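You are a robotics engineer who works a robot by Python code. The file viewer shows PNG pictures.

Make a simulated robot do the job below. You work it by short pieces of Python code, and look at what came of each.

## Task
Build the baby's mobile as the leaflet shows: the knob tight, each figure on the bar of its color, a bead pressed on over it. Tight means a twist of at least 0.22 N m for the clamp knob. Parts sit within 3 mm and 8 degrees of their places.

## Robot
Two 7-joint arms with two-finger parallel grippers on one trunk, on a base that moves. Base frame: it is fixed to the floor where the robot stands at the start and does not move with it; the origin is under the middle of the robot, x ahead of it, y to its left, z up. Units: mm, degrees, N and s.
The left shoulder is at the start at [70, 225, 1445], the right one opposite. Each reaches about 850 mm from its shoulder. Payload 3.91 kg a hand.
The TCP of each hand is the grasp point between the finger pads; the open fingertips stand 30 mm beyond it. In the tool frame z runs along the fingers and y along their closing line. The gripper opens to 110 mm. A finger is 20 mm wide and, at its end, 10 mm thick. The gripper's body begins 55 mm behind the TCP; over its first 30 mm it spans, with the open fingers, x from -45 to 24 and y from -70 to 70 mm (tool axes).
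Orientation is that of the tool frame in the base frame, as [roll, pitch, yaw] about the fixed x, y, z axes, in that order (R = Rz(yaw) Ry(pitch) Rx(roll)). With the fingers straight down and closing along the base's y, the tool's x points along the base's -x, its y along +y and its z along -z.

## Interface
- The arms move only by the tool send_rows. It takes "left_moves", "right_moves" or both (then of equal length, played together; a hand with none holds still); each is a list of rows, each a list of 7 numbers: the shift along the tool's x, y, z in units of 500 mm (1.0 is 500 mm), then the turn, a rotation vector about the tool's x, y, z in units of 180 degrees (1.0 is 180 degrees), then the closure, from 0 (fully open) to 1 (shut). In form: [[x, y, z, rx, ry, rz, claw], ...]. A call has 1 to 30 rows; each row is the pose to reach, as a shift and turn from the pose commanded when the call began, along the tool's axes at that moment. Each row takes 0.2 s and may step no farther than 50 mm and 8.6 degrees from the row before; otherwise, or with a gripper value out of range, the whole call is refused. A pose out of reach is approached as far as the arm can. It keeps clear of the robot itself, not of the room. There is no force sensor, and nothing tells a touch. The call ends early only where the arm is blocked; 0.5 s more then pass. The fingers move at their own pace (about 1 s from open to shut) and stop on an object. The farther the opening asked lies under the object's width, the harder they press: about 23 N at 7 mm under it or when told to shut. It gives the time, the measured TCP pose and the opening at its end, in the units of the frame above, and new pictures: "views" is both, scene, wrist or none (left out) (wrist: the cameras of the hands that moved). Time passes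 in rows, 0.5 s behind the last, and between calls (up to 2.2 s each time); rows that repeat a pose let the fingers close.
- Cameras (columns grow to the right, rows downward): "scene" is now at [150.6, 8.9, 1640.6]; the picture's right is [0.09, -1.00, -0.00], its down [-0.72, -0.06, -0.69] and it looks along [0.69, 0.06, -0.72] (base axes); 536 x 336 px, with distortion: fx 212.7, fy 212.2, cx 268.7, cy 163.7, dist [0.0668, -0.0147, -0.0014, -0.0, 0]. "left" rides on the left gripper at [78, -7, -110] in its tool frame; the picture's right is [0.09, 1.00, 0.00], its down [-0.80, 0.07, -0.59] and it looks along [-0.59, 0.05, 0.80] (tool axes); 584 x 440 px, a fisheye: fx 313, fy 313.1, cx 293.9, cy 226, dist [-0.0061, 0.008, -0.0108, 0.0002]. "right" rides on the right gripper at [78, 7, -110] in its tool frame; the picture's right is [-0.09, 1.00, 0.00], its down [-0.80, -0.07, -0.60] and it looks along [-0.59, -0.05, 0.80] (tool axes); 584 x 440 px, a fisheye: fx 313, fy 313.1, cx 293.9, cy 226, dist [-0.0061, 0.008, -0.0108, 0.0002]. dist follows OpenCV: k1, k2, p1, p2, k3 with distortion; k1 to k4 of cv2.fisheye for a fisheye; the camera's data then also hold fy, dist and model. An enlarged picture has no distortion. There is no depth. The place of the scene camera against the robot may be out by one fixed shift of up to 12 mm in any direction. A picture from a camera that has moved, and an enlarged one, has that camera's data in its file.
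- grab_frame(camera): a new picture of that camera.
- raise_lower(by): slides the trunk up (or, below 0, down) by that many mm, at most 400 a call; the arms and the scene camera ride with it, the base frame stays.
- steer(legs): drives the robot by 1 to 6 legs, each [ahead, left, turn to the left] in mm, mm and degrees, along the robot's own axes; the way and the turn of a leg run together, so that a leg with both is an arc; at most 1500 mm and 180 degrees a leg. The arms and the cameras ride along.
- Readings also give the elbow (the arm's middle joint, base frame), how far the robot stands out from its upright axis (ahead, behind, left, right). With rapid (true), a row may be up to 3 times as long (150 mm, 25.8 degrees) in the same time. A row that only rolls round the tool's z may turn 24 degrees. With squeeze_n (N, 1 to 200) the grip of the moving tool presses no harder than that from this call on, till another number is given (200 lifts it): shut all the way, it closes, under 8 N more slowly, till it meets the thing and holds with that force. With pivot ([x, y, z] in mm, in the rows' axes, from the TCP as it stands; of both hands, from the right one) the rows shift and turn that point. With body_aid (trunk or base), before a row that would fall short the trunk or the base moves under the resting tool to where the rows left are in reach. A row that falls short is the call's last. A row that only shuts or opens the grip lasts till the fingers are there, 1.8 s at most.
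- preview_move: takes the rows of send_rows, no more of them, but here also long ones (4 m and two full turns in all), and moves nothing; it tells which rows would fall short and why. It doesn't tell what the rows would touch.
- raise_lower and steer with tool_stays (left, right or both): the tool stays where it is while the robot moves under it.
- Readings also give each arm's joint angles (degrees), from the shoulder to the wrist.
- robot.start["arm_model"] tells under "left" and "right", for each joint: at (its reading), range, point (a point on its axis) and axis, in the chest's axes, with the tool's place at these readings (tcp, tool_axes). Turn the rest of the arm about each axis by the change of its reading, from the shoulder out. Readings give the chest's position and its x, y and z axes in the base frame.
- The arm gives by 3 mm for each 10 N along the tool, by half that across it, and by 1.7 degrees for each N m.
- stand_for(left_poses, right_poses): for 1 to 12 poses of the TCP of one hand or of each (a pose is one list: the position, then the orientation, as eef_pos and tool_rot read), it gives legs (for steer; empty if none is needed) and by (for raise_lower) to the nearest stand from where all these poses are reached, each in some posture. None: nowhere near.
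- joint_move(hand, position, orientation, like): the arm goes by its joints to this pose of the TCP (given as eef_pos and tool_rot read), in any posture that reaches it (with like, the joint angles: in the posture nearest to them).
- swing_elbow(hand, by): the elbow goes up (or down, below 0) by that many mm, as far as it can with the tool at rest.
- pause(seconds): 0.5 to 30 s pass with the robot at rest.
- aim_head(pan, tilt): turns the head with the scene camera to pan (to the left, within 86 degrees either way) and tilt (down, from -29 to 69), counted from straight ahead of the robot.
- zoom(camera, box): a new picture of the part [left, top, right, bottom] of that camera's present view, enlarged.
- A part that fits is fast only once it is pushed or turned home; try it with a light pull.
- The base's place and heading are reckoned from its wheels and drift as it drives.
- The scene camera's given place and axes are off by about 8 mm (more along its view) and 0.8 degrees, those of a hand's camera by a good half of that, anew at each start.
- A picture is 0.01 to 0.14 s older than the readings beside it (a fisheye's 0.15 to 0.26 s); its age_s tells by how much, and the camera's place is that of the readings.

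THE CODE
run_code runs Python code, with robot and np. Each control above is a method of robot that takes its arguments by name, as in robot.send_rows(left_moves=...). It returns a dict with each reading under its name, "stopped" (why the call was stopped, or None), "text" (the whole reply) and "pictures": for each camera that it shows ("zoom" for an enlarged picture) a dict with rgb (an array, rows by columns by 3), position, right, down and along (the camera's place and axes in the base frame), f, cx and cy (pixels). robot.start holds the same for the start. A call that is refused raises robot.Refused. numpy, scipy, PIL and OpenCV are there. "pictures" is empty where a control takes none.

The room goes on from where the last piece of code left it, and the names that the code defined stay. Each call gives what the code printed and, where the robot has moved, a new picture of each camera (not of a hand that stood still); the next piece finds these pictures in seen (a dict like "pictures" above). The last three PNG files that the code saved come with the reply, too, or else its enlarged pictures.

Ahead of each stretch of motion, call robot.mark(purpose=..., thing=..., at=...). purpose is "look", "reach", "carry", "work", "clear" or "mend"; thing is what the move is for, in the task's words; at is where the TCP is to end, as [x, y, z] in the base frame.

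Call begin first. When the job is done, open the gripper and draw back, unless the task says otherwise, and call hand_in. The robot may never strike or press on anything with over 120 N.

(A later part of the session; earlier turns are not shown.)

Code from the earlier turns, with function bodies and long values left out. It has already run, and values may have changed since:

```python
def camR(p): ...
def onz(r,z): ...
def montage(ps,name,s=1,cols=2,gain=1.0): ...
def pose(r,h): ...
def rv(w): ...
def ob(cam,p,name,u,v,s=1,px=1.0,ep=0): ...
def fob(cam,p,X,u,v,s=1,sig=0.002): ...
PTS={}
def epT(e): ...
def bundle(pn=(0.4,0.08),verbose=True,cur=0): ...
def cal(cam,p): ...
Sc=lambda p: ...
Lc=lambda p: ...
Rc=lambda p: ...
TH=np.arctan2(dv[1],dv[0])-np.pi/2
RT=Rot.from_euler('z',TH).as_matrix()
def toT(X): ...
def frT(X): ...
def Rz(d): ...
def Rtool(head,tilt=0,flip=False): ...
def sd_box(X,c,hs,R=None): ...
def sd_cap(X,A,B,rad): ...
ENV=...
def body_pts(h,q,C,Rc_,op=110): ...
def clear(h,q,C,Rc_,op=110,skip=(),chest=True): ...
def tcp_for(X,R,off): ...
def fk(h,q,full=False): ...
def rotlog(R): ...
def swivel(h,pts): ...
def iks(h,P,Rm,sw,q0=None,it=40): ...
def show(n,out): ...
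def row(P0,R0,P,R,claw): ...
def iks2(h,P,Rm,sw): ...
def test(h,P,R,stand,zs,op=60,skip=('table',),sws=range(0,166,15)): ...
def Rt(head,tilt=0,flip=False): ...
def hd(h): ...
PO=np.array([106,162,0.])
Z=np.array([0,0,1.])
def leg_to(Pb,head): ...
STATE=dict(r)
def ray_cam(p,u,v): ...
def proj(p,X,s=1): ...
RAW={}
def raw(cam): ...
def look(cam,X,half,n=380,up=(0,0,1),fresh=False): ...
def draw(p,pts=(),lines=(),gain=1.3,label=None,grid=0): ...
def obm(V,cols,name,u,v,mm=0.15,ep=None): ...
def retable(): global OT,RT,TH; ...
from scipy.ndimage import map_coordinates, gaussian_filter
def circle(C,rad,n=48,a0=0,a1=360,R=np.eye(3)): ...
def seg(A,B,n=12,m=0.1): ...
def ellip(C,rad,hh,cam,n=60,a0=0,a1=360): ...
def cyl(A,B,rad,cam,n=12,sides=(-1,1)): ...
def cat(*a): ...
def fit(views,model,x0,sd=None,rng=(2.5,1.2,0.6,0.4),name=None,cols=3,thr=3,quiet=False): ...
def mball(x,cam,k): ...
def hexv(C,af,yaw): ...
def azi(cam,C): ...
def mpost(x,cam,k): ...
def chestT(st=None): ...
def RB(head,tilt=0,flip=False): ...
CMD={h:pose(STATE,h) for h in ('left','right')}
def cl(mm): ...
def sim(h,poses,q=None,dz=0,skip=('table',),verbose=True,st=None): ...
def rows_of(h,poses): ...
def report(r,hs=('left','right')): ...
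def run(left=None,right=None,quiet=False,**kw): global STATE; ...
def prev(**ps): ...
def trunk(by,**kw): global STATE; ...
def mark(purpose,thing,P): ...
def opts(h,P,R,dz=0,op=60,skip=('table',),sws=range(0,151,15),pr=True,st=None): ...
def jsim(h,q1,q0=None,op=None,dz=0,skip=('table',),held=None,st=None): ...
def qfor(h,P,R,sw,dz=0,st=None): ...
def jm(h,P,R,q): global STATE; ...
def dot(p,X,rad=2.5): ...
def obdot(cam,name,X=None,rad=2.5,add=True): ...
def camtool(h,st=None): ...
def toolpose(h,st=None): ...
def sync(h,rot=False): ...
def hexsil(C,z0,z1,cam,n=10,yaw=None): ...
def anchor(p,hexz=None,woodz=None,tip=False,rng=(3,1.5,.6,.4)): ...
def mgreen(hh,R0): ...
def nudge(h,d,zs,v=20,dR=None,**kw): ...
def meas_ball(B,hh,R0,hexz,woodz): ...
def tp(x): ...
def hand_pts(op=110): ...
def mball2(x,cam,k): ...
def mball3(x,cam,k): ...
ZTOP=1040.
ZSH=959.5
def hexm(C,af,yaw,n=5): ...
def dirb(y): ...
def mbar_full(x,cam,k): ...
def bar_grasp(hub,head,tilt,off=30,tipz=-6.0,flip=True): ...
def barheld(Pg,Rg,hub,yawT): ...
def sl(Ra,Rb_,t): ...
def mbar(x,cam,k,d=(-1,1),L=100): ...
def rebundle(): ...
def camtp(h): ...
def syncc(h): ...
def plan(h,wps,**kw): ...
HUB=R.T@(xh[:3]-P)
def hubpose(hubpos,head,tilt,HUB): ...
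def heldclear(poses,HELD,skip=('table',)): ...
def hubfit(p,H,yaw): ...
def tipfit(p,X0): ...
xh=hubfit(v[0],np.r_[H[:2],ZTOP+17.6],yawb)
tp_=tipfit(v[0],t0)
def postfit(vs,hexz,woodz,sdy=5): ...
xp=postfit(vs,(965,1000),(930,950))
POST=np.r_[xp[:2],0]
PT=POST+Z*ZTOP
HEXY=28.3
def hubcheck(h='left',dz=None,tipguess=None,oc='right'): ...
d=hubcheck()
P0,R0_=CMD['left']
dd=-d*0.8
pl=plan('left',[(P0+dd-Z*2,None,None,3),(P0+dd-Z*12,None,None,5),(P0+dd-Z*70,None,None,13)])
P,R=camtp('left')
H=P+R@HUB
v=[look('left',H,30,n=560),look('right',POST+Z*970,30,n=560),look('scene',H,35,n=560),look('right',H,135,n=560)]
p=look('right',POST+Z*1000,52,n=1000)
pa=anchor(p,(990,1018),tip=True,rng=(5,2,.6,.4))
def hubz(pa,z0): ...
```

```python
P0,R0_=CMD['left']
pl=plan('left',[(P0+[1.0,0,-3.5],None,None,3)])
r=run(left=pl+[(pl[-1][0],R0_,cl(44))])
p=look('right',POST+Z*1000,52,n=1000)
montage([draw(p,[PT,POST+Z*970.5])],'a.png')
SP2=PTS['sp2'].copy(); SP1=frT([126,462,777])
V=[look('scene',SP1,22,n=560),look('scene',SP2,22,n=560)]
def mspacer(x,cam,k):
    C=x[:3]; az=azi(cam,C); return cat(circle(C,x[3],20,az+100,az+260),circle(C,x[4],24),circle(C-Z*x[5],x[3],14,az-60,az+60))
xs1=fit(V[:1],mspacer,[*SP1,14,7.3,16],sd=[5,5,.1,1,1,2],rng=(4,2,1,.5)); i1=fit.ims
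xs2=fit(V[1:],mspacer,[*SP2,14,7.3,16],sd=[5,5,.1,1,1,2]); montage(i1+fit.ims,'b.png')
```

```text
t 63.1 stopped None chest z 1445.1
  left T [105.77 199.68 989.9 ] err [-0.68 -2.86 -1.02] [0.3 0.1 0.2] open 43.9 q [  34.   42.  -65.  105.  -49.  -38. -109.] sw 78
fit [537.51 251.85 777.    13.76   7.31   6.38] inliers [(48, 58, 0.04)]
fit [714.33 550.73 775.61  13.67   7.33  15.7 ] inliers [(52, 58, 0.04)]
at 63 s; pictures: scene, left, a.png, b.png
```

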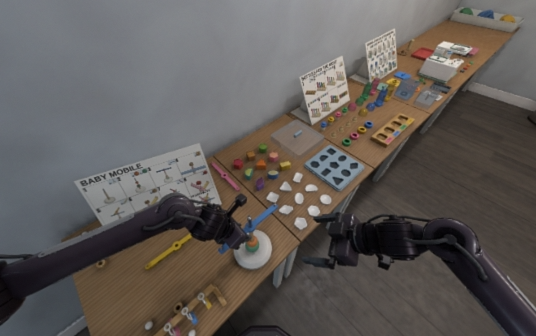

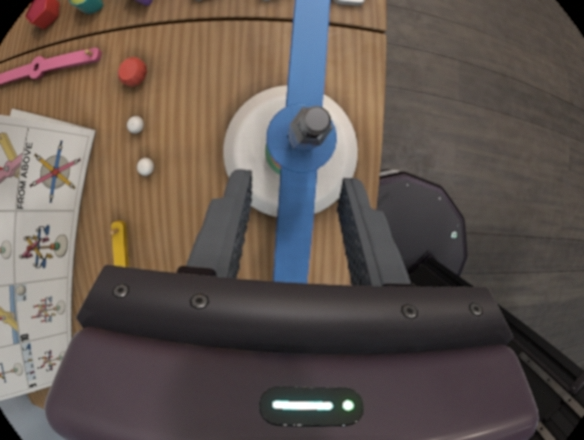

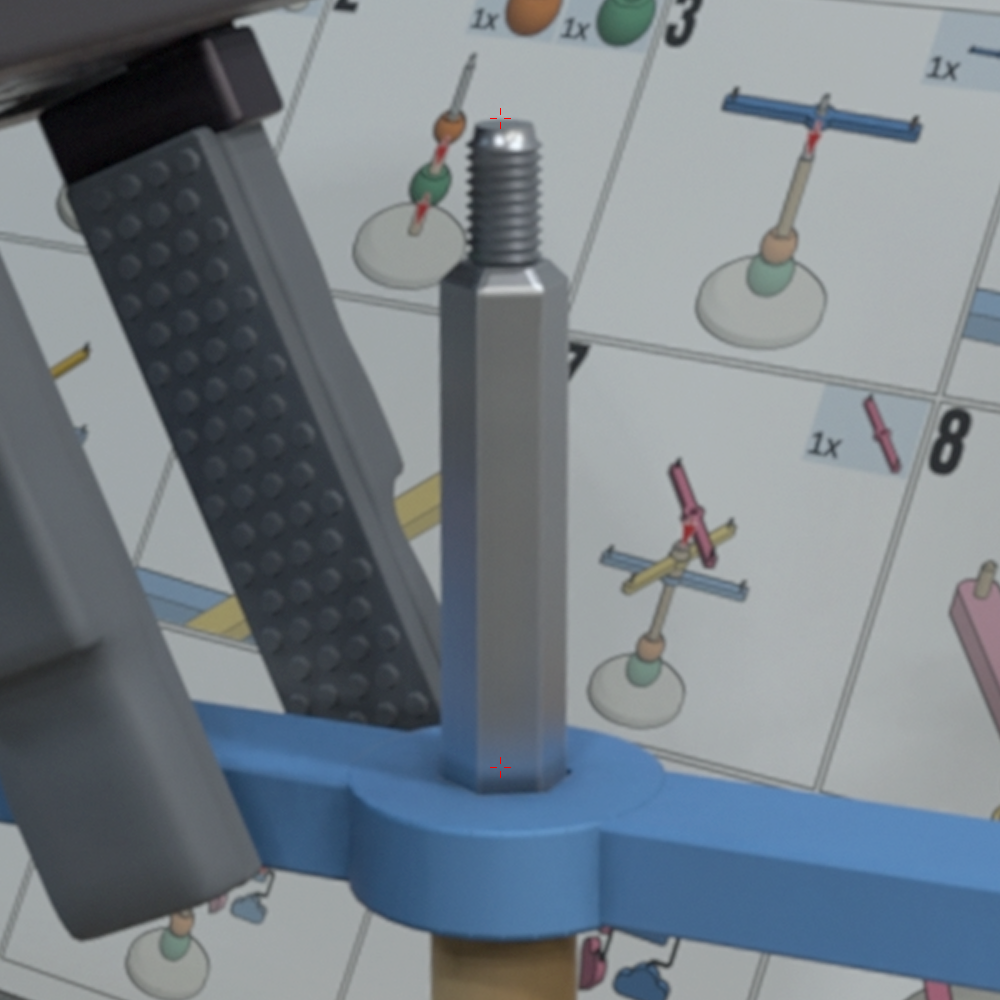

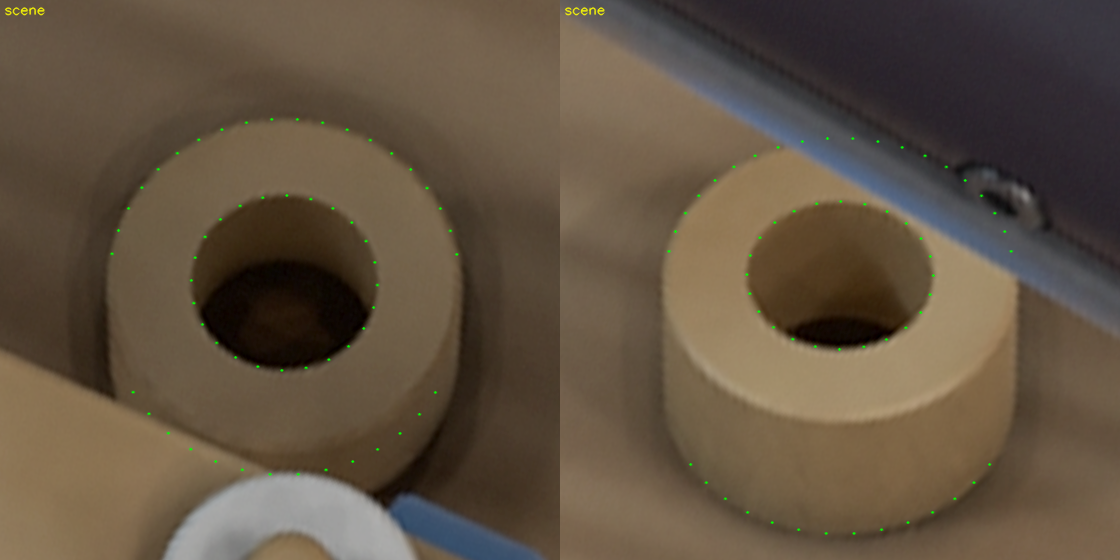

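```python
ZSH=958.5
SP1=onz((RAW['scene']['position'],(xs1[:3]-RAW['scene']['position'])),776); SP2=np.r_[xs2[:2],775.8]; print(toT(SP1),toT(SP2))
ENV['blue']=lambda X:np.minimum(sd_box(X,[106,162,964.5],[9,118,6]),np.minimum(sd_cap(X,[106,272,970],[106,272,981],3),sd_cap(X,[106,52,970],[106,52,981],3)))
def sp_grasp(top,head,tilt,flip=True,tipz=-9.5):
    R=RB(head,tilt,flip); return top+Z*tipz-30*R[:,2],R
P,R=sync('left'); R0_=CMD['left'][1]
def simc(poses,op,q=None,held=None,skip=('table',),h='left',**kw):
    q=sim(h,[(a_,b_,cl(op)) for a_,b_,c_ in poses],q,skip=skip,**kw)
    if held is not None: heldclear(poses,held,skip)
    return q
for hh,t in ((-110,25),(-125,25),(-140,25),(-155,20)):
    Ps,Rs=sp_grasp(SP1,hh,t); print('heading',hh,t)
    reach=plan('left',[(P-R[:,2]*45+Z*10,None,None,25),(frT([135,330,1040]),sl(R0_,Rs,.4),None),(Ps+Z*140+RT@[18,5,0],Rs,None),(Ps+Z*60+RT@[10,0,0],Rs,None,30),(Ps,Rs,None,20)])
    q=simc(reach,46)
    for hp in (-75,):
        Ph,Rh=sp_grasp(POST+Z*(ZTOP+16+6),hp,t)
        car=plan('left',[(Ps+Z*130+RT@[18,0,0],None,None,35),(frT([150,330,1085]),sl(Rs,Rh,.5),None),(Ph+Z*18,Rh,None),(Ph,Rh,None,12)],start=(Ps,Rs,1))
        simc(car,28,q)
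```

```text
[126.27 461.74 776.  ] [444.77 599.22 775.8 ]
heading -110 25
left 16 rows; worst ((-21, 'figs', 'hand'), 15, np.float64(0.2)) max err 0.2 limit margin 14 end q [   8.   60.  -74.   82.  -14.    1. -158.] swivel 94
left 15 rows; worst ((-19, 'figs', 'hand'), 0, np.float64(0.0)) max err 0.2 limit margin 7 end q [ 43.  35. -61. 111. -73. -47. -72.] swivel 78
heading -125 25
left 16 rows; worst ((-9, 'figs', 'hand'), 15, np.float64(0.0)) max err 0.3 limit margin 2 end q [  15.   59.  -77.   79.  -23.    5. -170.] swivel 96
left 15 rows; worst ((-7, 'figs', 'hand'), 0, np.float64(0.0)) max err 0.2 limit margin 3 end q [ 45.  36. -64. 111. -72. -45. -71.] swivel 81
heading -140 25
left 16 rows; worst ((5, 'figs', 'hand'), 15, np.float64(0.2)) max err 0.2 limit margin 2 end q [  39.   56. -110.   76.  -19.   11. -170.] swivel 113
left 16 rows; worst ((7, 'figs', 'hand'), 0, np.float64(0.0)) max err 0.2 limit margin 2 end q [ 68.  39. -90. 113. -60. -35. -61.] swivel 102
heading -155 20
left 18 rows; worst ((11, 'figs', 'hand'), 16, np.float64(0.0)) max err 1.6 limit margin 2 end q [  59.   46. -140.   79.  -11.    9. -166.] swivel 132
left 17 rows; worst ((15, 'figs', 'hand'), 0, np.float64(0.0)) max err 0.2 limit margin 2 end q [  93.   30. -116.  111.  -52.  -21.  -47.] swivel 126
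at 63 s; pictures: none, as the robot has not moved
```

```python
for hh,t in ((-20,30),(-35,30)):
    Ps,Rs=sp_grasp(SP2,hh,t,tipz=-8.5); print('heading',hh,t)
    reach=plan('left',[(P-R[:,2]*45+Z*10,None,None,25),(frT([200,350,1030]),sl(R0_,Rs,.35),None),(Ps+Z*65-RT@hd(hh)*15,Rs,cl(48))])
    q=simc(reach+plan('left',[(Ps,Rs,None,20)],start=reach[-1]),48)
    for hp in (-60,-75):
        Ph,Rh=sp_grasp(POST+Z*(ZTOP+16+6),hp,t,tipz=-8.5)
        car=plan('left',[(Ps+Z*35,None,None,25),(frT([180,300,1090]),sl(Rs,Rh,.8),None),(Ph+Z*18,Rh,None),(Ph,Rh,None,12)],start=(Ps,Rs,1))
        simc(car,28,q); prev(left=reach[1::3]+[(Ps,Rs,1)]+car[1::2]+[(Ph-Z*76,Rh,1)])
```

```text
heading -20 30
left 21 rows; worst ((15, 'blue', 'hand'), 0, np.float64(0.2)) max err 0.3 limit margin 22 end q [ 15.  52. -64.  41.  -4.   1. -87.] swivel 88
left 18 rows; worst ((18, 'post', 'hand'), 17, np.float64(0.1)) max err 0.3 limit margin 5 end q [ 38.  33. -59. 114. -72. -60. -60.] swivel 76
every row is in reach
left 18 rows; worst ((18, 'post', 'hand'), 17, np.float64(0.3)) max err 0.3 limit margin 16 end q [ 38.  39. -60. 115. -63. -49. -80.] swivel 77
every row is in reach
heading -35 30
left 21 rows; worst ((15, 'blue', 'hand'), 0, np.float64(0.2)) max err 0.2 limit margin 22 end q [  17.   50.  -66.   33.   -5.   15. -100.] swivel 90
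left 18 rows; worst ((18, 'post', 'hand'), 17, np.float64(0.1)) max err 0.2 limit margin 5 end q [ 38.  33. -59. 114. -72. -61. -60.] swivel 75
every row is in reach
left 18 rows; worst ((18, 'post', 'hand'), 17, np.float64(0.3)) max err 0.3 limit margin 17 end q [ 38.  39. -59. 115. -63. -49. -81.] swivel 76
every row is in reach
at 63 s; pictures: scene
```

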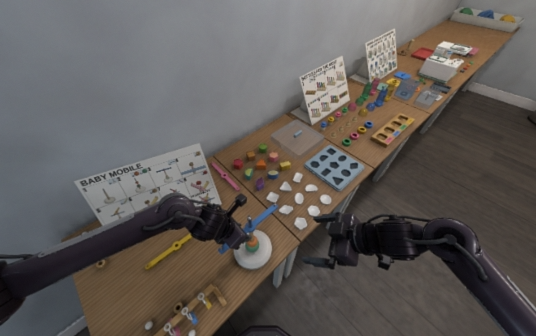

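```python
hh,t=-25,30
Ps,Rs=sp_grasp(SP2,hh,t,tipz=-8.5)
reach=plan('left',[(P-R[:,2]*45+Z*10,None,None,25),(frT([200,350,1030]),sl(R0_,Rs,.35),None),(Ps+Z*85-RT@hd(hh)*15,Rs,cl(48)),(Ps+Z*55,Rs,None,22)])
mark('reach','spacer',Ps)
r=run(left=reach)
def spfit(h,top,zsd=0.01,name='a.png',half=22):
    p=look(h,top,half,n=560)
    return fit([p],lambda x,c,k:cat(circle(x[:3],13.75,30),circle(x[:3],7.3,24)),top,sd=[5,5,zsd],rng=(4,2,1,.5),name=name)
xs=spfit('left',SP2); P,R=syncc('left'); print(xs-SP2, P-Ps-Z*55)
```

```text
t 67.4 stopped None chest z 1444.1
  left T [431.98 605.65 851.7 ] err [0.59 0.55 3.42] [-0.14  0.28 -0.19] open 48.0 q [ 11.  67. -62.  61.  -6.  -1. -86.] sw 93
fit [713.68 550.4  775.8 ] inliers [(54, 54, 0.06)]
[-0.65 -0.33  0.  ] [-0.48  1.4   2.88]
at 67 s; pictures: scene, left, a.png
```

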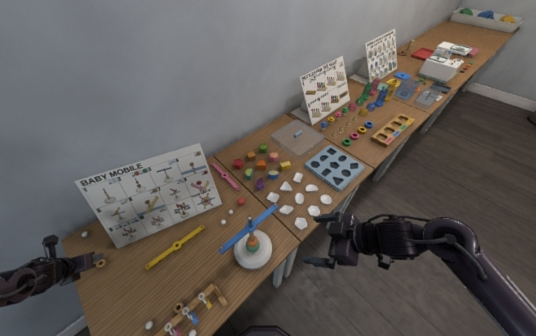

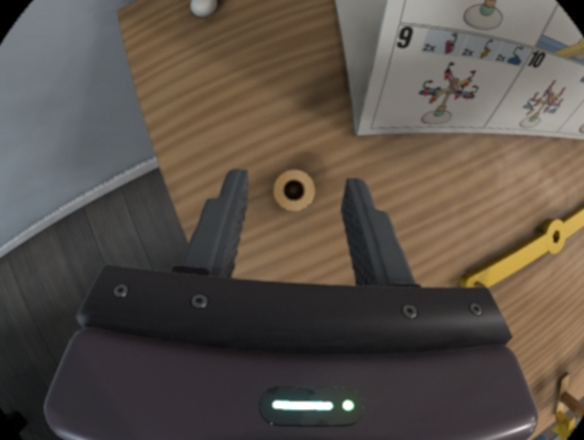

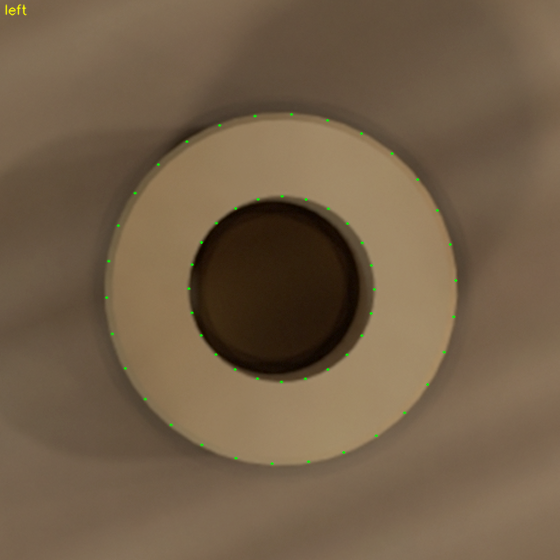

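```python
SP2=xs; Ps,_=sp_grasp(SP2,hh,t,tipz=-8.5)
pl=plan('left',[(Ps+Z*15,None,cl(44),22),(Ps,None,None,12)])
run(left=pl+[(Ps,pl[-1][1],1.0)],squeeze_n=15)
P,R=syncc('left'); print(P-Ps)
xs=spfit('left',SP2,name='b.png'); HUB=R.T@(xs-P); print('spacer in tool',HUB,xs-SP2)
if 24<STATE['left_opening']<29:
    Rh=RB(-75,30,True); Ph=POST+Z*(ZTOP+16+6)-Rh@HUB
    mark('carry','spacer',Ph-Z*76)
    car=plan('left',[(P+Z*35,None,None,25),(frT([180,300,1090]),sl(R,Rh,.8),None),(Ph+Z*20,Rh,None),(Ph,Rh,None,10)])
    run(left=car)
    P,R=camtp('left'); H=P+R@HUB; print(H-PT)
    v=[look('left',H,18,n=560),look('right',H-Z*15,35,n=560)]
    montage([draw(p,[H,PT]) for p in v],'a.png')
```

```text
t 70.0 stopped None chest z 1444.1
  left T [432.08 605.46 792.1 ] err [ 1.44  0.77 -1.18] [-0.1   0.08 -0.29] open 27.2 q [ 15.  52. -65.  40.  -4.   5. -91.] sw 89
[ 0.89 -0.38 -1.51]
fit [713.97 549.86 775.8 ] inliers [(45, 54, 0.06)]
spacer in tool [ 4.5  -0.08 21.02] [ 0.29 -0.54  0.  ]
t 74.9 stopped None chest z 1446.6
  left T [ 103.67  174.87 1076.2 ] err [ 0.83  0.49 -1.75] [-0.2   0.03  0.06] open 27.2 q [ 39.  40. -61. 115. -61. -49. -80.] sw 78
[ 0.15  0.46 20.71]
at 75 s; pictures: scene, left, b.png, a.png
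```

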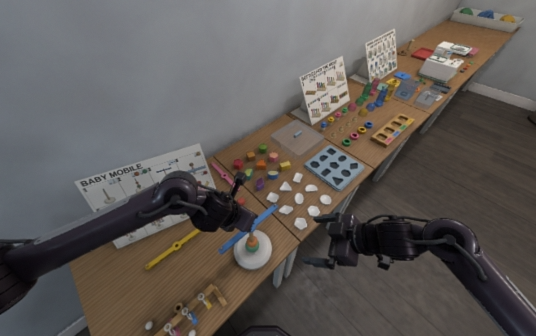

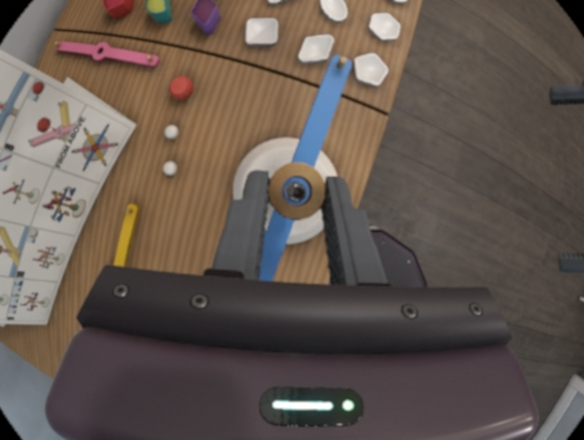

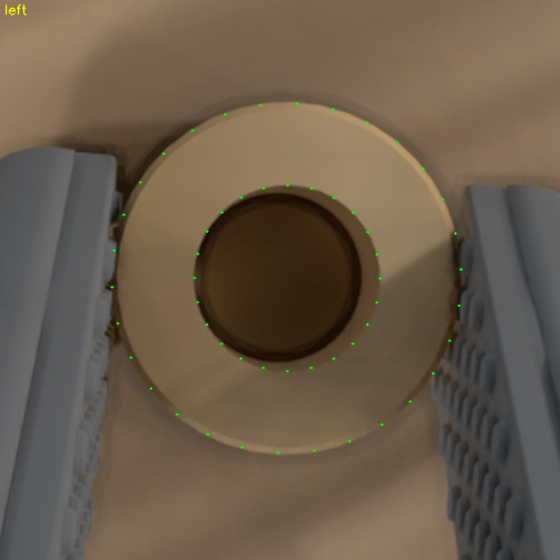

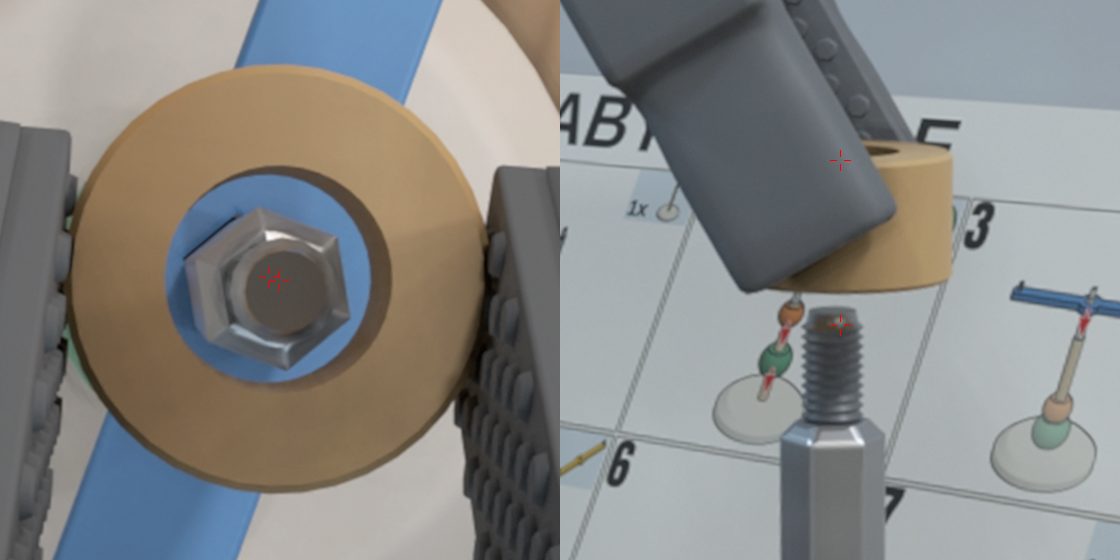

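```python
def findtip(p,xy,h):
    g=gaussian_filter(p['rgb'].astype(float),(1.5,1.5,0)); gr=np.linalg.norm(np.stack(np.gradient(g,axis=(0,1))),axis=(0,3))
    pc=cal(h,p); best=[]
    for dx in np.arange(-3.5,3.6,.25):
        for dy in np.arange(-3.5,3.6,.25):
            X=np.r_[xy[0]+dx,xy[1]+dy,ZTOP]; a_=proj(pc,circle(X,2.85,24)[0]); b_=proj(pc,np.vstack([circle(X,2.2,16)[0],circle(X,1.2,8)[0]]))
            best.append((np.minimum(map_coordinates(gr,a_.T[::-1],order=1),6).mean()-3*map_coordinates(gr,b_.T[::-1],order=1).mean(),dx,dy))
    s,dx,dy=max(best); return tipfit(p,np.r_[xy[0]+dx,xy[1]+dy,ZTOP])
def spcheck(h='left',oc='right',dz=None):
    P,R=camtp(h); H=P+R@HUB; v=[look(h,H,18,n=560),look(oc,H-Z*15,35,n=560)]
    if dz is not None: H[2]=ZTOP+dz
    x=fit(v[:1],lambda x,c,k:circle(np.r_[x[:2],H[2]],7.3,30),H[:2],sd=[5,5],rng=(1,.5,.3),quiet=True); t_=findtip(v[0],x,h)
    im=draw(v[0],lines=[circle(np.r_[x,H[2]],7.3,30)[0],circle(t_,2.85,24)[0]])
    montage([im,draw(v[1],[H,PT])],'a.png'); d=np.r_[x-t_[:2],0]
    print('top z',H[2],'hole-tip',d[:2],'T',(RT.T@d)[:2],'tip-POST',(t_-PT)[:2],'cam err',P-CMD[h][0]); return d
d=spcheck(dz=19.8)
```

```text
top z 1059.8 hole-tip [1.63 0.73] T [ 1.75 -0.36] tip-POST [-1.42 -0.34] cam err [ 0.16  0.49 -1.3 ]
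at 75 s; pictures: a.png
```

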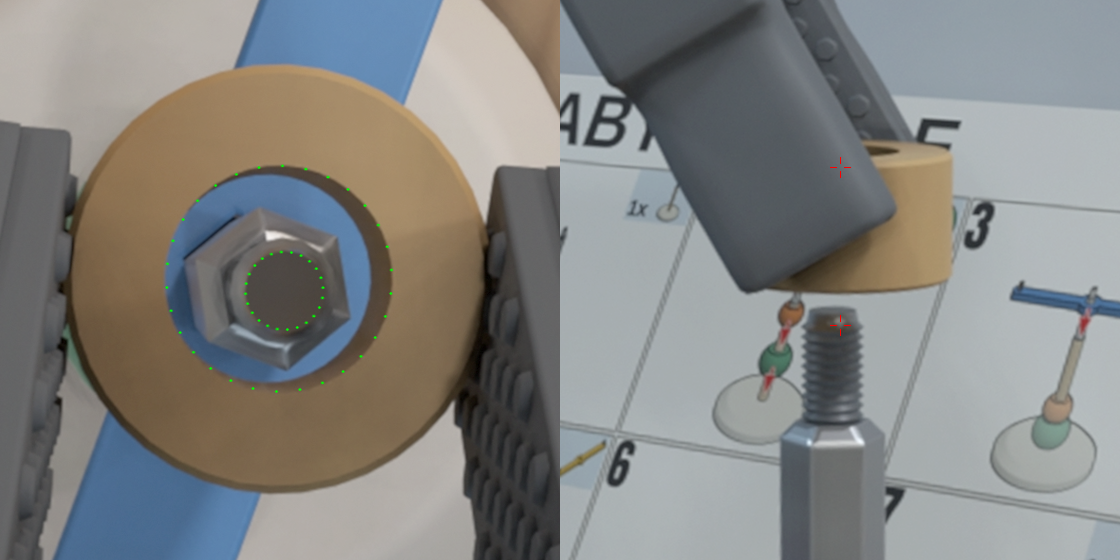

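```python
P0,R0_=CMD['left']; dd=-d
pl=plan('left',[(P0+dd-Z*3,None,None,4),(P0+dd-Z*24,None,None,8),(P0+dd+[1.0,0,-73.3],None,None,14)])
r=run(left=pl+[(pl[-1][0],R0_,cl(46))])
p=look('right',POST+Z*1000,52,n=700)
montage([draw(p,[PT,POST+Z*986.5])],'a.png')
YEL=PTS['yhole'].copy(); YELY=-90.5
P,R=sync('left'); R0_=CMD['left'][1]
ENV['post']=lambda X:np.minimum(sd_cap(X,[106,162,760],[106,162,1033],7),sd_cap(X,[106,162,970],[106,162,975],14))
for t in (25,32):
    Py,Ry=bar_grasp(YEL,YELY,t,tipz=-5)
    reach=plan('left',[(P-R[:,2]*45+Z*15,None,None,25),(frT([210,330,1010]),sl(R0_,Ry,.5),None),(Py+Z*85,Ry,cl(38)),(Py+Z*55,Ry,None,22)])
    q=simc(reach+plan('left',[(Py,Ry,None,20)],start=reach[-1]),40)
    HELD=barheld(Py,Ry,YEL,YELY)
    Ph,Rh=bar_grasp(POST+Z*(ZTOP+12+7),HEXY-60,t,tipz=-5)
    car=plan('left',[(Py+Z*40,None,None,25),(frT([230,330,1020]),sl(Ry,Rh,.3),None),(frT([130,240,1105]),sl(Ry,Rh,.85),None),(Ph+Z*20,Rh,None),(Ph,Rh,None,12)],start=(Py,Ry,1))
    simc(car,18,q,HELD); prev(left=reach[1::3]+[(Py,Ry,1)]+car[1::2]+[(Ph-Z*60,Rh,1)]); opts('left',Ph,Rh,op=18)
```

```text
t 77.4 stopped None chest z 1446.6
  left T [ 102.6   176.63 1004.7 ] err [-0.44  2.03  0.05] [-0.2   0.03 -0.04] open 46.1 q [ 35.  41. -70. 108. -38. -47. -98.] sw 79
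left 17 rows; worst ((12, 'post', 'hand'), 0, np.float64(0.0)) max err 0.3 limit margin 25 end q [  28.   47.  -74.   49.  -26.   13. -145.] swivel 91
left 16 rows; worst ((29, 'post', 'hand'), 15, np.float64(0.1)) max err 0.3 limit margin 2 end q [  85.   14. -109.  110.  -80.  -35.   19.] swivel 130
   held [(2, 'post', 15), (62, 'leaf', 0), (66, 'wedge', 0)]
every row is in reach
  sw 30 [   5.    4.  -30.  112.  -64. -101.  -77.] marg 14 [(29, 'post', 'hand'), (43, 'chest', 'fore')]
  sw 45 [  10.   19.  -48.  116.  -12.  -97. -108.] marg 18 [(29, 'post', 'hand'), (56, 'chest', 'fore')]
  sw 60 [  25.   24.  -72.  114.   46.  -99. -143.] marg 16 [(29, 'post', 'hand'), (55, 'chest', 'fore')]
  sw 135 [  90.   13. -114.  110.  -76.  -32.   20.] marg 8 [(29, 'post', 'hand'), (82, 'blue', 'hand')]
  sw 150 [ 101.    6. -125.  112.  -65.  -25.   26.] marg 19 [(29, 'post', 'hand'), (82, 'blue', 'hand')]
left 17 rows; worst ((12, 'post', 'hand'), 0, np.float64(0.0)) max err 0.3 limit margin 25 end q [  26.   47.  -74.   46.  -19.   21. -144.] swivel 92
left 16 rows; worst ((29, 'post', 'hand'), 15, np.float64(0.1)) max err 0.3 limit margin 2 end q [  89.    8. -116.  111.  -80.  -39.   29.] swivel 139
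   held [(2, 'post', 15), (62, 'leaf', 0), (66, 'wedge', 0)]
every row is in reach
  sw 45 [ 11.  14. -41. 113. -66. -98. -61.] marg 17 [(29, 'post', 'hand'), (64, 'chest', 'fore')]
  sw 60 [ 20.  27. -62. 118.  -7. -94. -98.] marg 21 [(29, 'post', 'hand'), (65, 'chest', 'fore')]
  sw 75 [  37.   27.  -90.  114.   58.  -97. -139.] marg 18 [(29, 'post', 'hand'), (51, 'chest', 'j5')]
  sw 150 [  97.    3. -124.  112.  -73.  -34.   32.] marg 11 [(29, 'post', 'hand'), (81, 'blue', 'hand')]
at 77 s; pictures: scene, left, a.png
```

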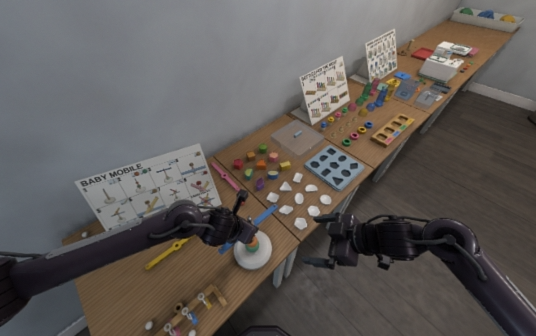

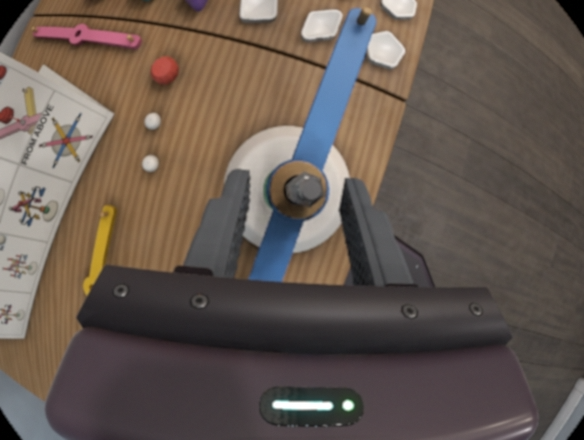

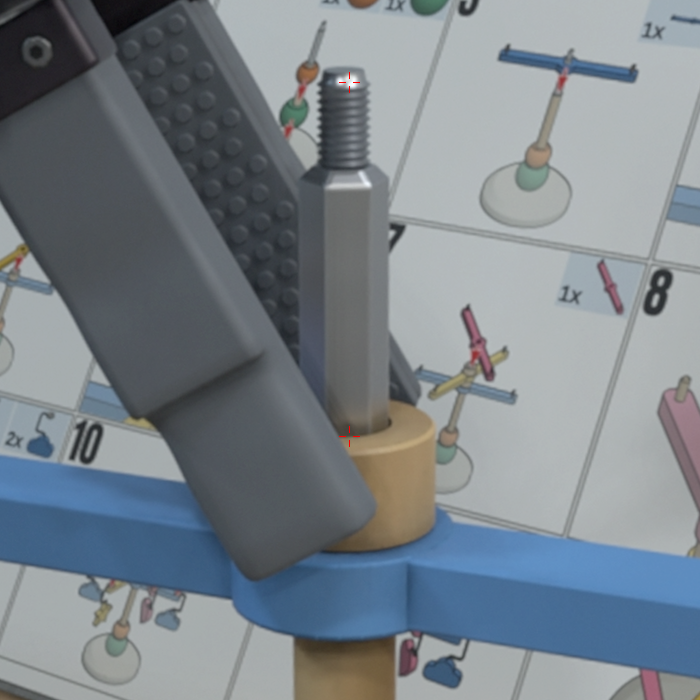

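```python
t=25
Py,Ry=bar_grasp(YEL,YELY,t,tipz=-5)
reach=plan('left',[(P-R[:,2]*45+Z*15,None,None,25),(frT([210,330,1010]),sl(R0_,Ry,.5),None),(Py+Z*85,Ry,cl(38)),(Py+Z*55,Ry,None,22)])
mark('reach','yellow bar',Py)
r=run(left=reach)
v=[look('left',YEL,25,n=560),look('left',YEL,110,n=560)]
xy2=fit(v,lambda x,c,k:mbar(x,c,k,d=(1,)),[*YEL[:2],771.8,YELY+np.degrees(TH)],sd=[3,3,.01,3],rng=(4,2,1,.5),name='a.png'); print(xy2[:3]-YEL,xy2[3]-np.degrees(TH))
P,R=syncc('left'); print(P-Py-Z*55,np.degrees(rotlog(R@Ry.T)))
```

```text
t 81.2 stopped None chest z 1446.2
  left T [319.48 415.19 846.8 ] err [ 0.14 -0.67 -2.2 ] [ 0.05 -0.07 -0.1 ] open 38.0 q [  28.   58.  -71.   67.  -28.    6. -141.] sw 90
fit [747.42 293.45 771.8  -54.29] inliers [(50, 78, 0.07), (64, 78, 0.12)]
[ 1.45 -0.69 -0.02] -90.32894787125886
[ 1.84 -1.07 -2.36] [ 0.07 -0.06 -0.03]
at 81 s; pictures: scene, left, a.png
```

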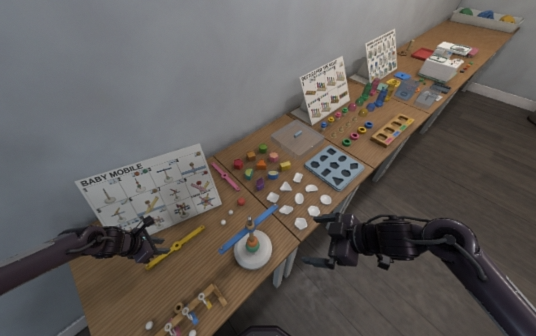

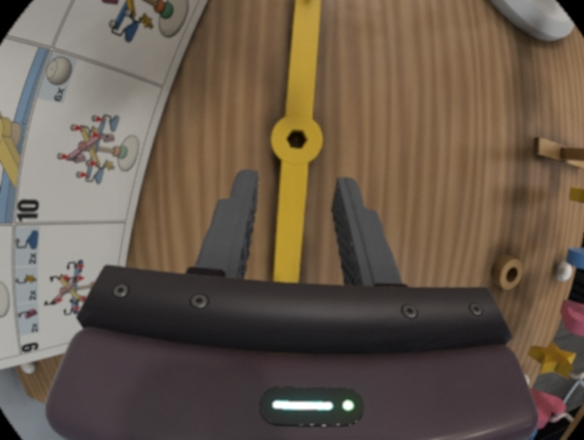

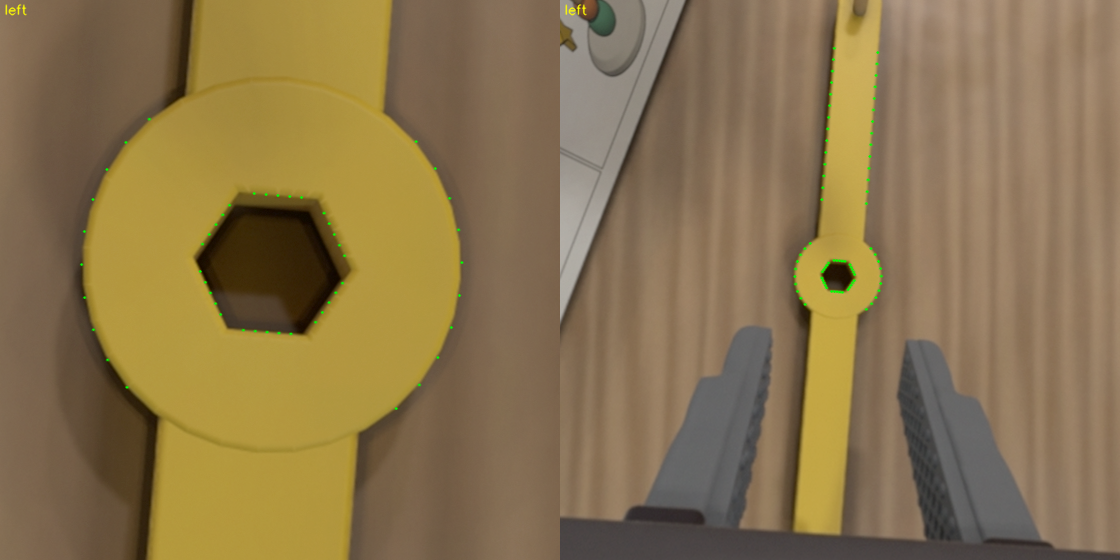

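```python
YEL=xy2[:3].copy(); Py,_=bar_grasp(YEL,xy2[3]-np.degrees(TH),25,tipz=-5)
pl=plan('left',[(Py+Z*15,None,None,22),(Py,None,None,12)])
run(left=pl+[(Py,pl[-1][1],1.0)],squeeze_n=200)
P,R=syncc('left'); print(P-Py)
v=[look('left',YEL,25,n=560),look('left',YEL,110,n=560)]
xh=fit(v,lambda x,c,k:mbar(x,c,k,d=(1,)),xy2,sd=[3,3,.01,3]); print(xh-xy2)
HUB=R.T@(xh[:3]-P); print('hub in tool',HUB,'yaw rel',xh[3]-np.degrees(np.arctan2(R[1,2],R[0,2])))
HELD=barheld(P,R,P+R@HUB,YELY)
Ph,Rh=hubpose(POST+Z*(ZTOP+12+7)+[-1,0,0],HEXY-60,25,HUB)
car=plan('left',[(P+Z*40,None,None,25),(frT([230,330,1020]),sl(R,Rh,.3),None),(frT([125,230,1103]),sl(R,Rh,.85),None),(Ph+Z*18,Rh,None),(Ph,Rh,None,10)])
simc(car,18,None,HELD); prev(left=car+plan('left',[(Ph-Z*60,Rh,1)],start=car[-1],v=15))
C,Rc_=chestT(); Xr,rr,lab=body_pts('right',STATE['right_joint angles'],C,Rc_)
print('bar to right hand',min(np.min(np.linalg.norm(toT(HELD[:,:3]@R_.T+P_)[:,None]-Xr[None],axis=2)-rr[None]) for P_,R_,c in car))
```

```text
t 83.1 stopped None chest z 1446.2
  left T [317.85 412.79 794.8 ] err [-1.11 -2.8   0.81] [-0.    0.   -0.24] open 16.6 q [  28.   48.  -73.   52.  -26.   11. -145.] sw 91
[-0.38 -2.27  0.86]
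fit [744.89 293.87 771.8  -54.44] inliers [(42, 78, 0.06), (59, 78, 0.16)]
[-2.53  0.42 -0.   -0.16]
hub in tool [25.82 -0.1  37.47] yaw rel 0.2949359055377698
left 16 rows; worst ((28, 'post', 'hand'), 15, np.float64(0.1)) max err 0.3 limit margin 2 end q [  85.   14. -109.  109.  -80.  -35.   18.] swivel 129
   held [(2, 'post', 15), (63, 'leaf', 0), (64, 'blue', 9)]
every row is in reach
bar to right hand 124.2913628648054
at 83 s; pictures: scene, left, 319_zoom.png, 320_zoom.png
```

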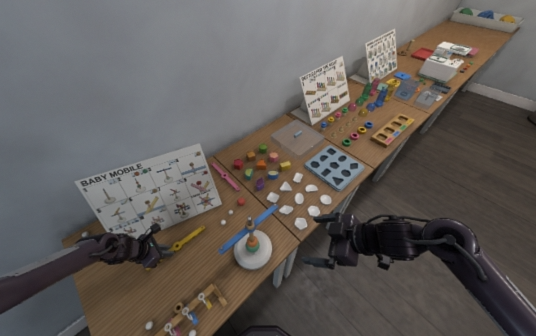

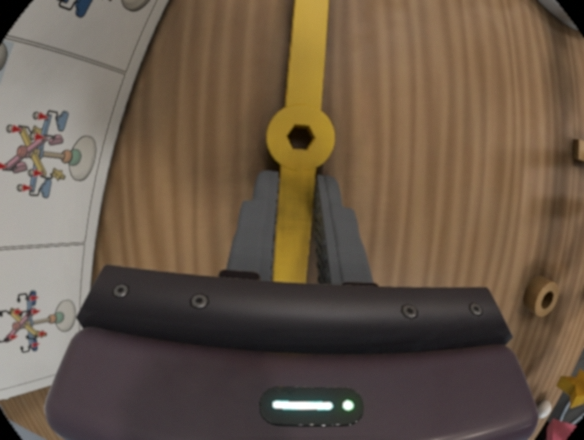

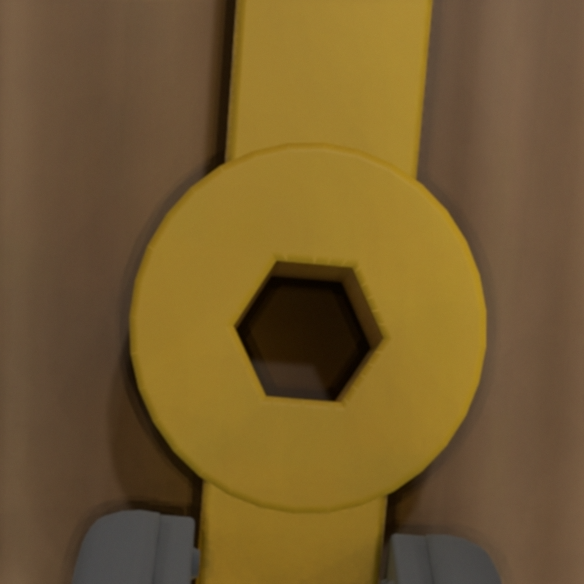

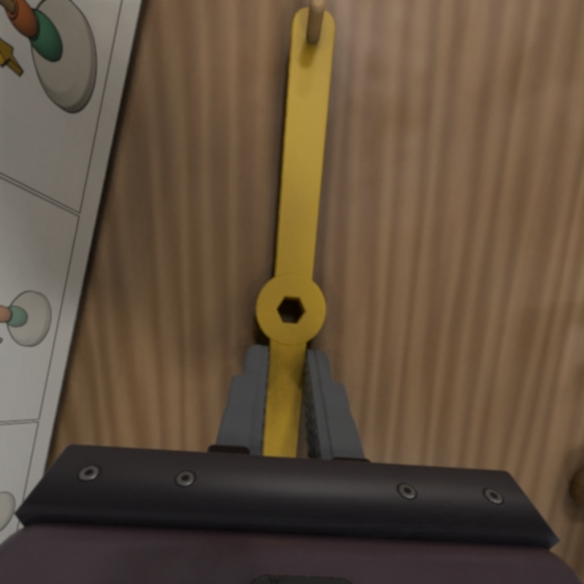

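```python
heldclear(car[:-3],HELD)
mark('carry','yellow bar',Ph-Z*60)
r=run(left=car)
d=hubcheck()
```

```text
held [(26, 'post', 12), (63, 'leaf', 0), (64, 'blue', 9)]
t 87.7 stopped None chest z 1442.4
  left T [  72.54  184.78 1083.3 ] err [-1.3   2.25  1.25] [-0.18 -0.01 -0.03] open 17.0 q [  87.   15. -110.  112.  -80.  -34.   20.] sw 131
hub z 1060.43265942853 hub-tip [-0.98  2.57] T [0.72 2.65] tip-POST [-1.72  0.7 ] yaw T -25.67442083917546 cam err [-1.53  3.28  1.38]
at 88 s; pictures: scene, left, a.png
```

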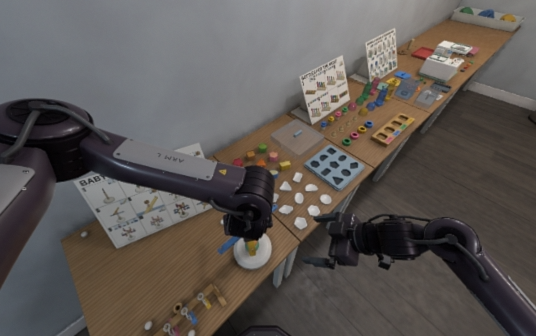

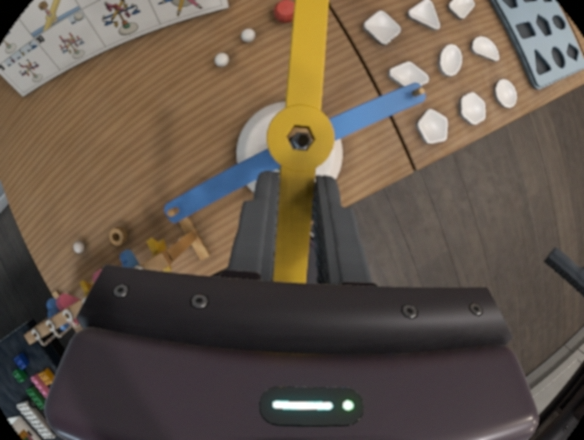

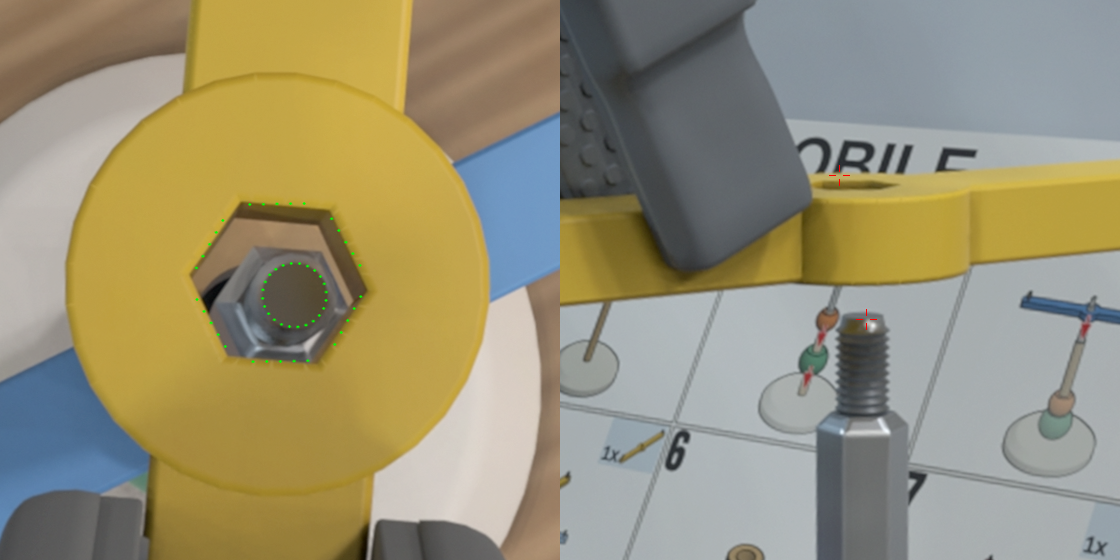

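```python
pl=nudge('left',[0.85,-2.3,0],-16.5,v=8)
r=run(left=pl)
def hubfit(p,H,yaw): 
    x=fit([p],lambda x,c,k:cat(circle(np.r_[x[:2],H[2]],x[2],16,yaw+40,yaw+140),circle(np.r_[x[:2],H[2]],x[2],16,yaw+220,yaw+320),circle(np.r_[x[:2],H[2]],x[2],6,yaw-20,yaw+20)),[*H[:2],16.9],sd=[5,5,1],quiet=True,rng=(1.5,.8,.4))
    print('hub radius seen',x[2]); return np.r_[x[:2],yaw]
d=hubcheck()
```

```text
t 89.6 stopped None chest z 1444.4
  left T [  71.22  180.42 1066.6 ] err [-0.65  0.25  1.05] [-0.09 -0.01 -0.28] open 17.0 q [  91.   10. -118.  110.  -72.  -32.   21.] sw 139
hub radius seen 16.708486458792933
hub z 1044.504126352583 hub-tip [ 0.57 -0.18] T [ 0.36 -0.48] tip-POST [-2.09 -1.92] yaw T -31.705508692183653 cam err [-1.19  0.14  1.98]
at 90 s; pictures: scene, left, a.png
```

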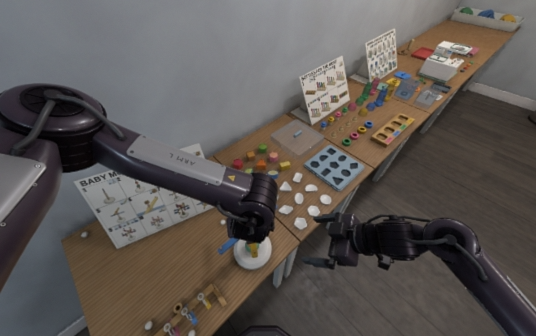

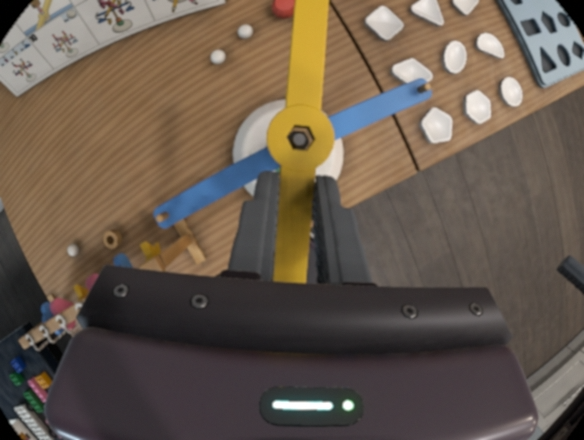

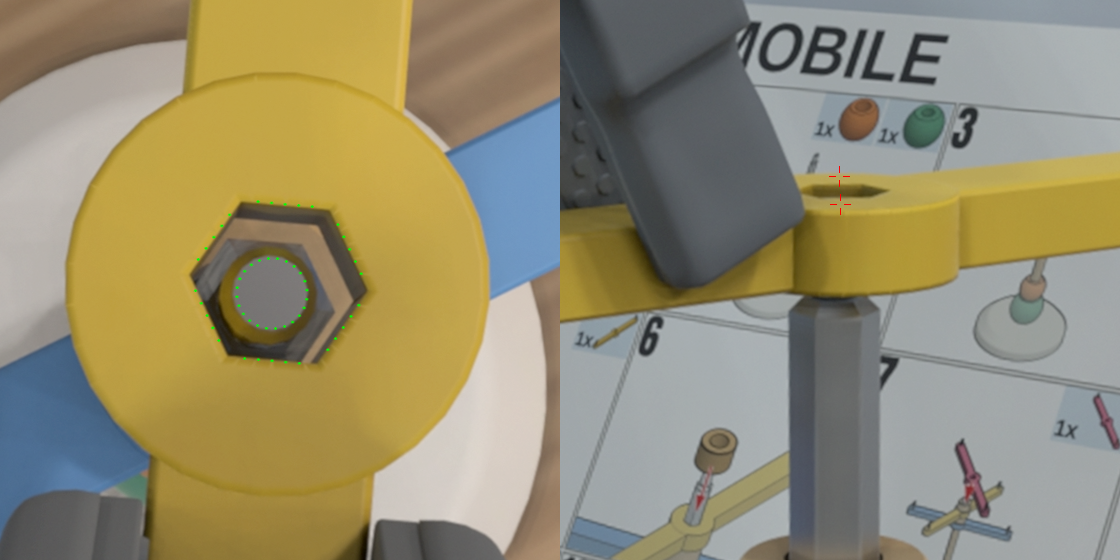

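```python
P0,R0_=CMD['left']; dd=np.array([-0.6,0.2,0])
pl=plan('left',[(P0+dd-Z*2,None,None,3),(P0+dd-Z*12,None,None,5),(P0+dd-Z*43,None,None,11)])
r=run(left=pl+[(pl[-1][0],R0_,cl(44))])
p=look('right',POST+Z*1000,52,n=700)
montage([draw(p,[PT,POST+Z*998.5])],'a.png')
ENV['yellow']=lambda X,R=Rz(-31.7),e=hd(-31.7)*110:np.minimum(sd_box(X,[106,162,992.5],[118,9,6],R),np.minimum(sd_cap(X,PO+e+Z*998,PO+e+Z*1009,3),sd_cap(X,PO-e+Z*998,PO-e+Z*1009,3)))
def figsd(X):
    d=np.full(len(X),999.)
    for k in range(6):
        if k in GONE: continue
        b=383.5+50*k; d=np.minimum(d,np.minimum(sd_box(X,[67.5,b,817],[31,7,28]),sd_box(X,[55,b,865],[15,3,27])))
    return d
GONE=set(); ENV['figs']=figsd
P,R=sync('left'); R0_=CMD['left'][1]
for hh,t,fl in ((-125,15,True),(-135,20,True),(-140,20,False),(-160,20,False)):
    Ps,Rs=sp_grasp(SP1,hh,t,fl,tipz=-8.5); print('heading',hh,t,fl)
    reach=plan('left',[(P-R[:,2]*40+Z*25,None,None,25),(frT([135,340,1050]),sl(R0_,Rs,.4),None),(Ps+Z*140+RT@[22,5,0],Rs,None),(Ps+Z*55+RT@[12,0,0],Rs,None,30),(Ps,Rs,None,20)])
    q=simc(reach,44)
    Ph,Rh=sp_grasp(POST+Z*(ZTOP+16+6),-90,t,fl,tipz=-8.5)
    car=plan('left',[(Ps+Z*130+RT@[22,0,0],None,None,35),(frT([150,330,1085]),sl(Rs,Rh,.5),None),(Ph+Z*18,Rh,None),(Ph,Rh,None,12)],start=(Ps,Rs,1))
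    simc(car,28,q); prev(left=reach[1::2]+[(Ps,Rs,1)]+car[1::2]+[(Ph-Z*48,Rh,1)])
```

```text
t 91.8 stopped None chest z 1440.3
  left T [  71.32  180.72 1022.5 ] err [-0.15  0.35 -0.05] [ 0.18  0.01 -0.16] open 43.9 q [  87.    8. -122.  105.  -67.  -34.   18.] sw 140
heading -125 15 True
left 22 rows; worst ((-1, 'figs', 'hand'), 21, np.float64(0.0)) max err 0.3 limit margin 2 end q [  59.   50. -141.   87.   -3.   -5. -139.] swivel 129
left 15 rows; worst ((3, 'beam', 'hand'), 0, np.float64(0.0)) max err 0.2 limit margin 2 end q [  96.   29. -117.  108.  -52.  -10.  -62.] swivel 128
every row is in reach
heading -135 20 True
left 23 rows; worst ((5, 'figs', 'hand'), 21, np.float64(0.0)) max err 0.3 limit margin 2 end q [  58.   50. -141.   83.   -3.    4. -149.] swivel 129
left 15 rows; worst ((10, 'figs', 'hand'), 0, np.float64(0.0)) max err 0.2 limit margin 2 end q [  95.   33. -118.  111.  -47.  -14.  -64.] swivel 126
every row is in reach
heading -140 20 False
left 20 rows; worst ((7, 'figs', 'hand'), 18, np.float64(0.0)) max err 0.2 limit margin 9 end q [  54.   53. -131.   82.  -10.    5.   21.] swivel 124
left 15 rows; worst ((11, 'figs', 'hand'), 0, np.float64(0.0)) max err 0.2 limit margin 14 end q [  88.   36. -110.  111.  -52.  -17.  112.] swivel 118
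every row is in reach
heading -160 20 False
left 19 rows; worst ((13, 'yellow', 'hand'), 0, np.float64(0.1)) max err 0.3 limit margin 9 end q [  56.   49. -131.   79.  -19.    9.    4.] swivel 125
left 16 rows; worst ((16, 'figs', 'hand'), 0, np.float64(0.0)) max err 0.2 limit margin 14 end q [  87.   36. -108.  110.  -53.  -17.  112.] swivel 117
every row is in reach
at 92 s; pictures: scene, left, a.png
```

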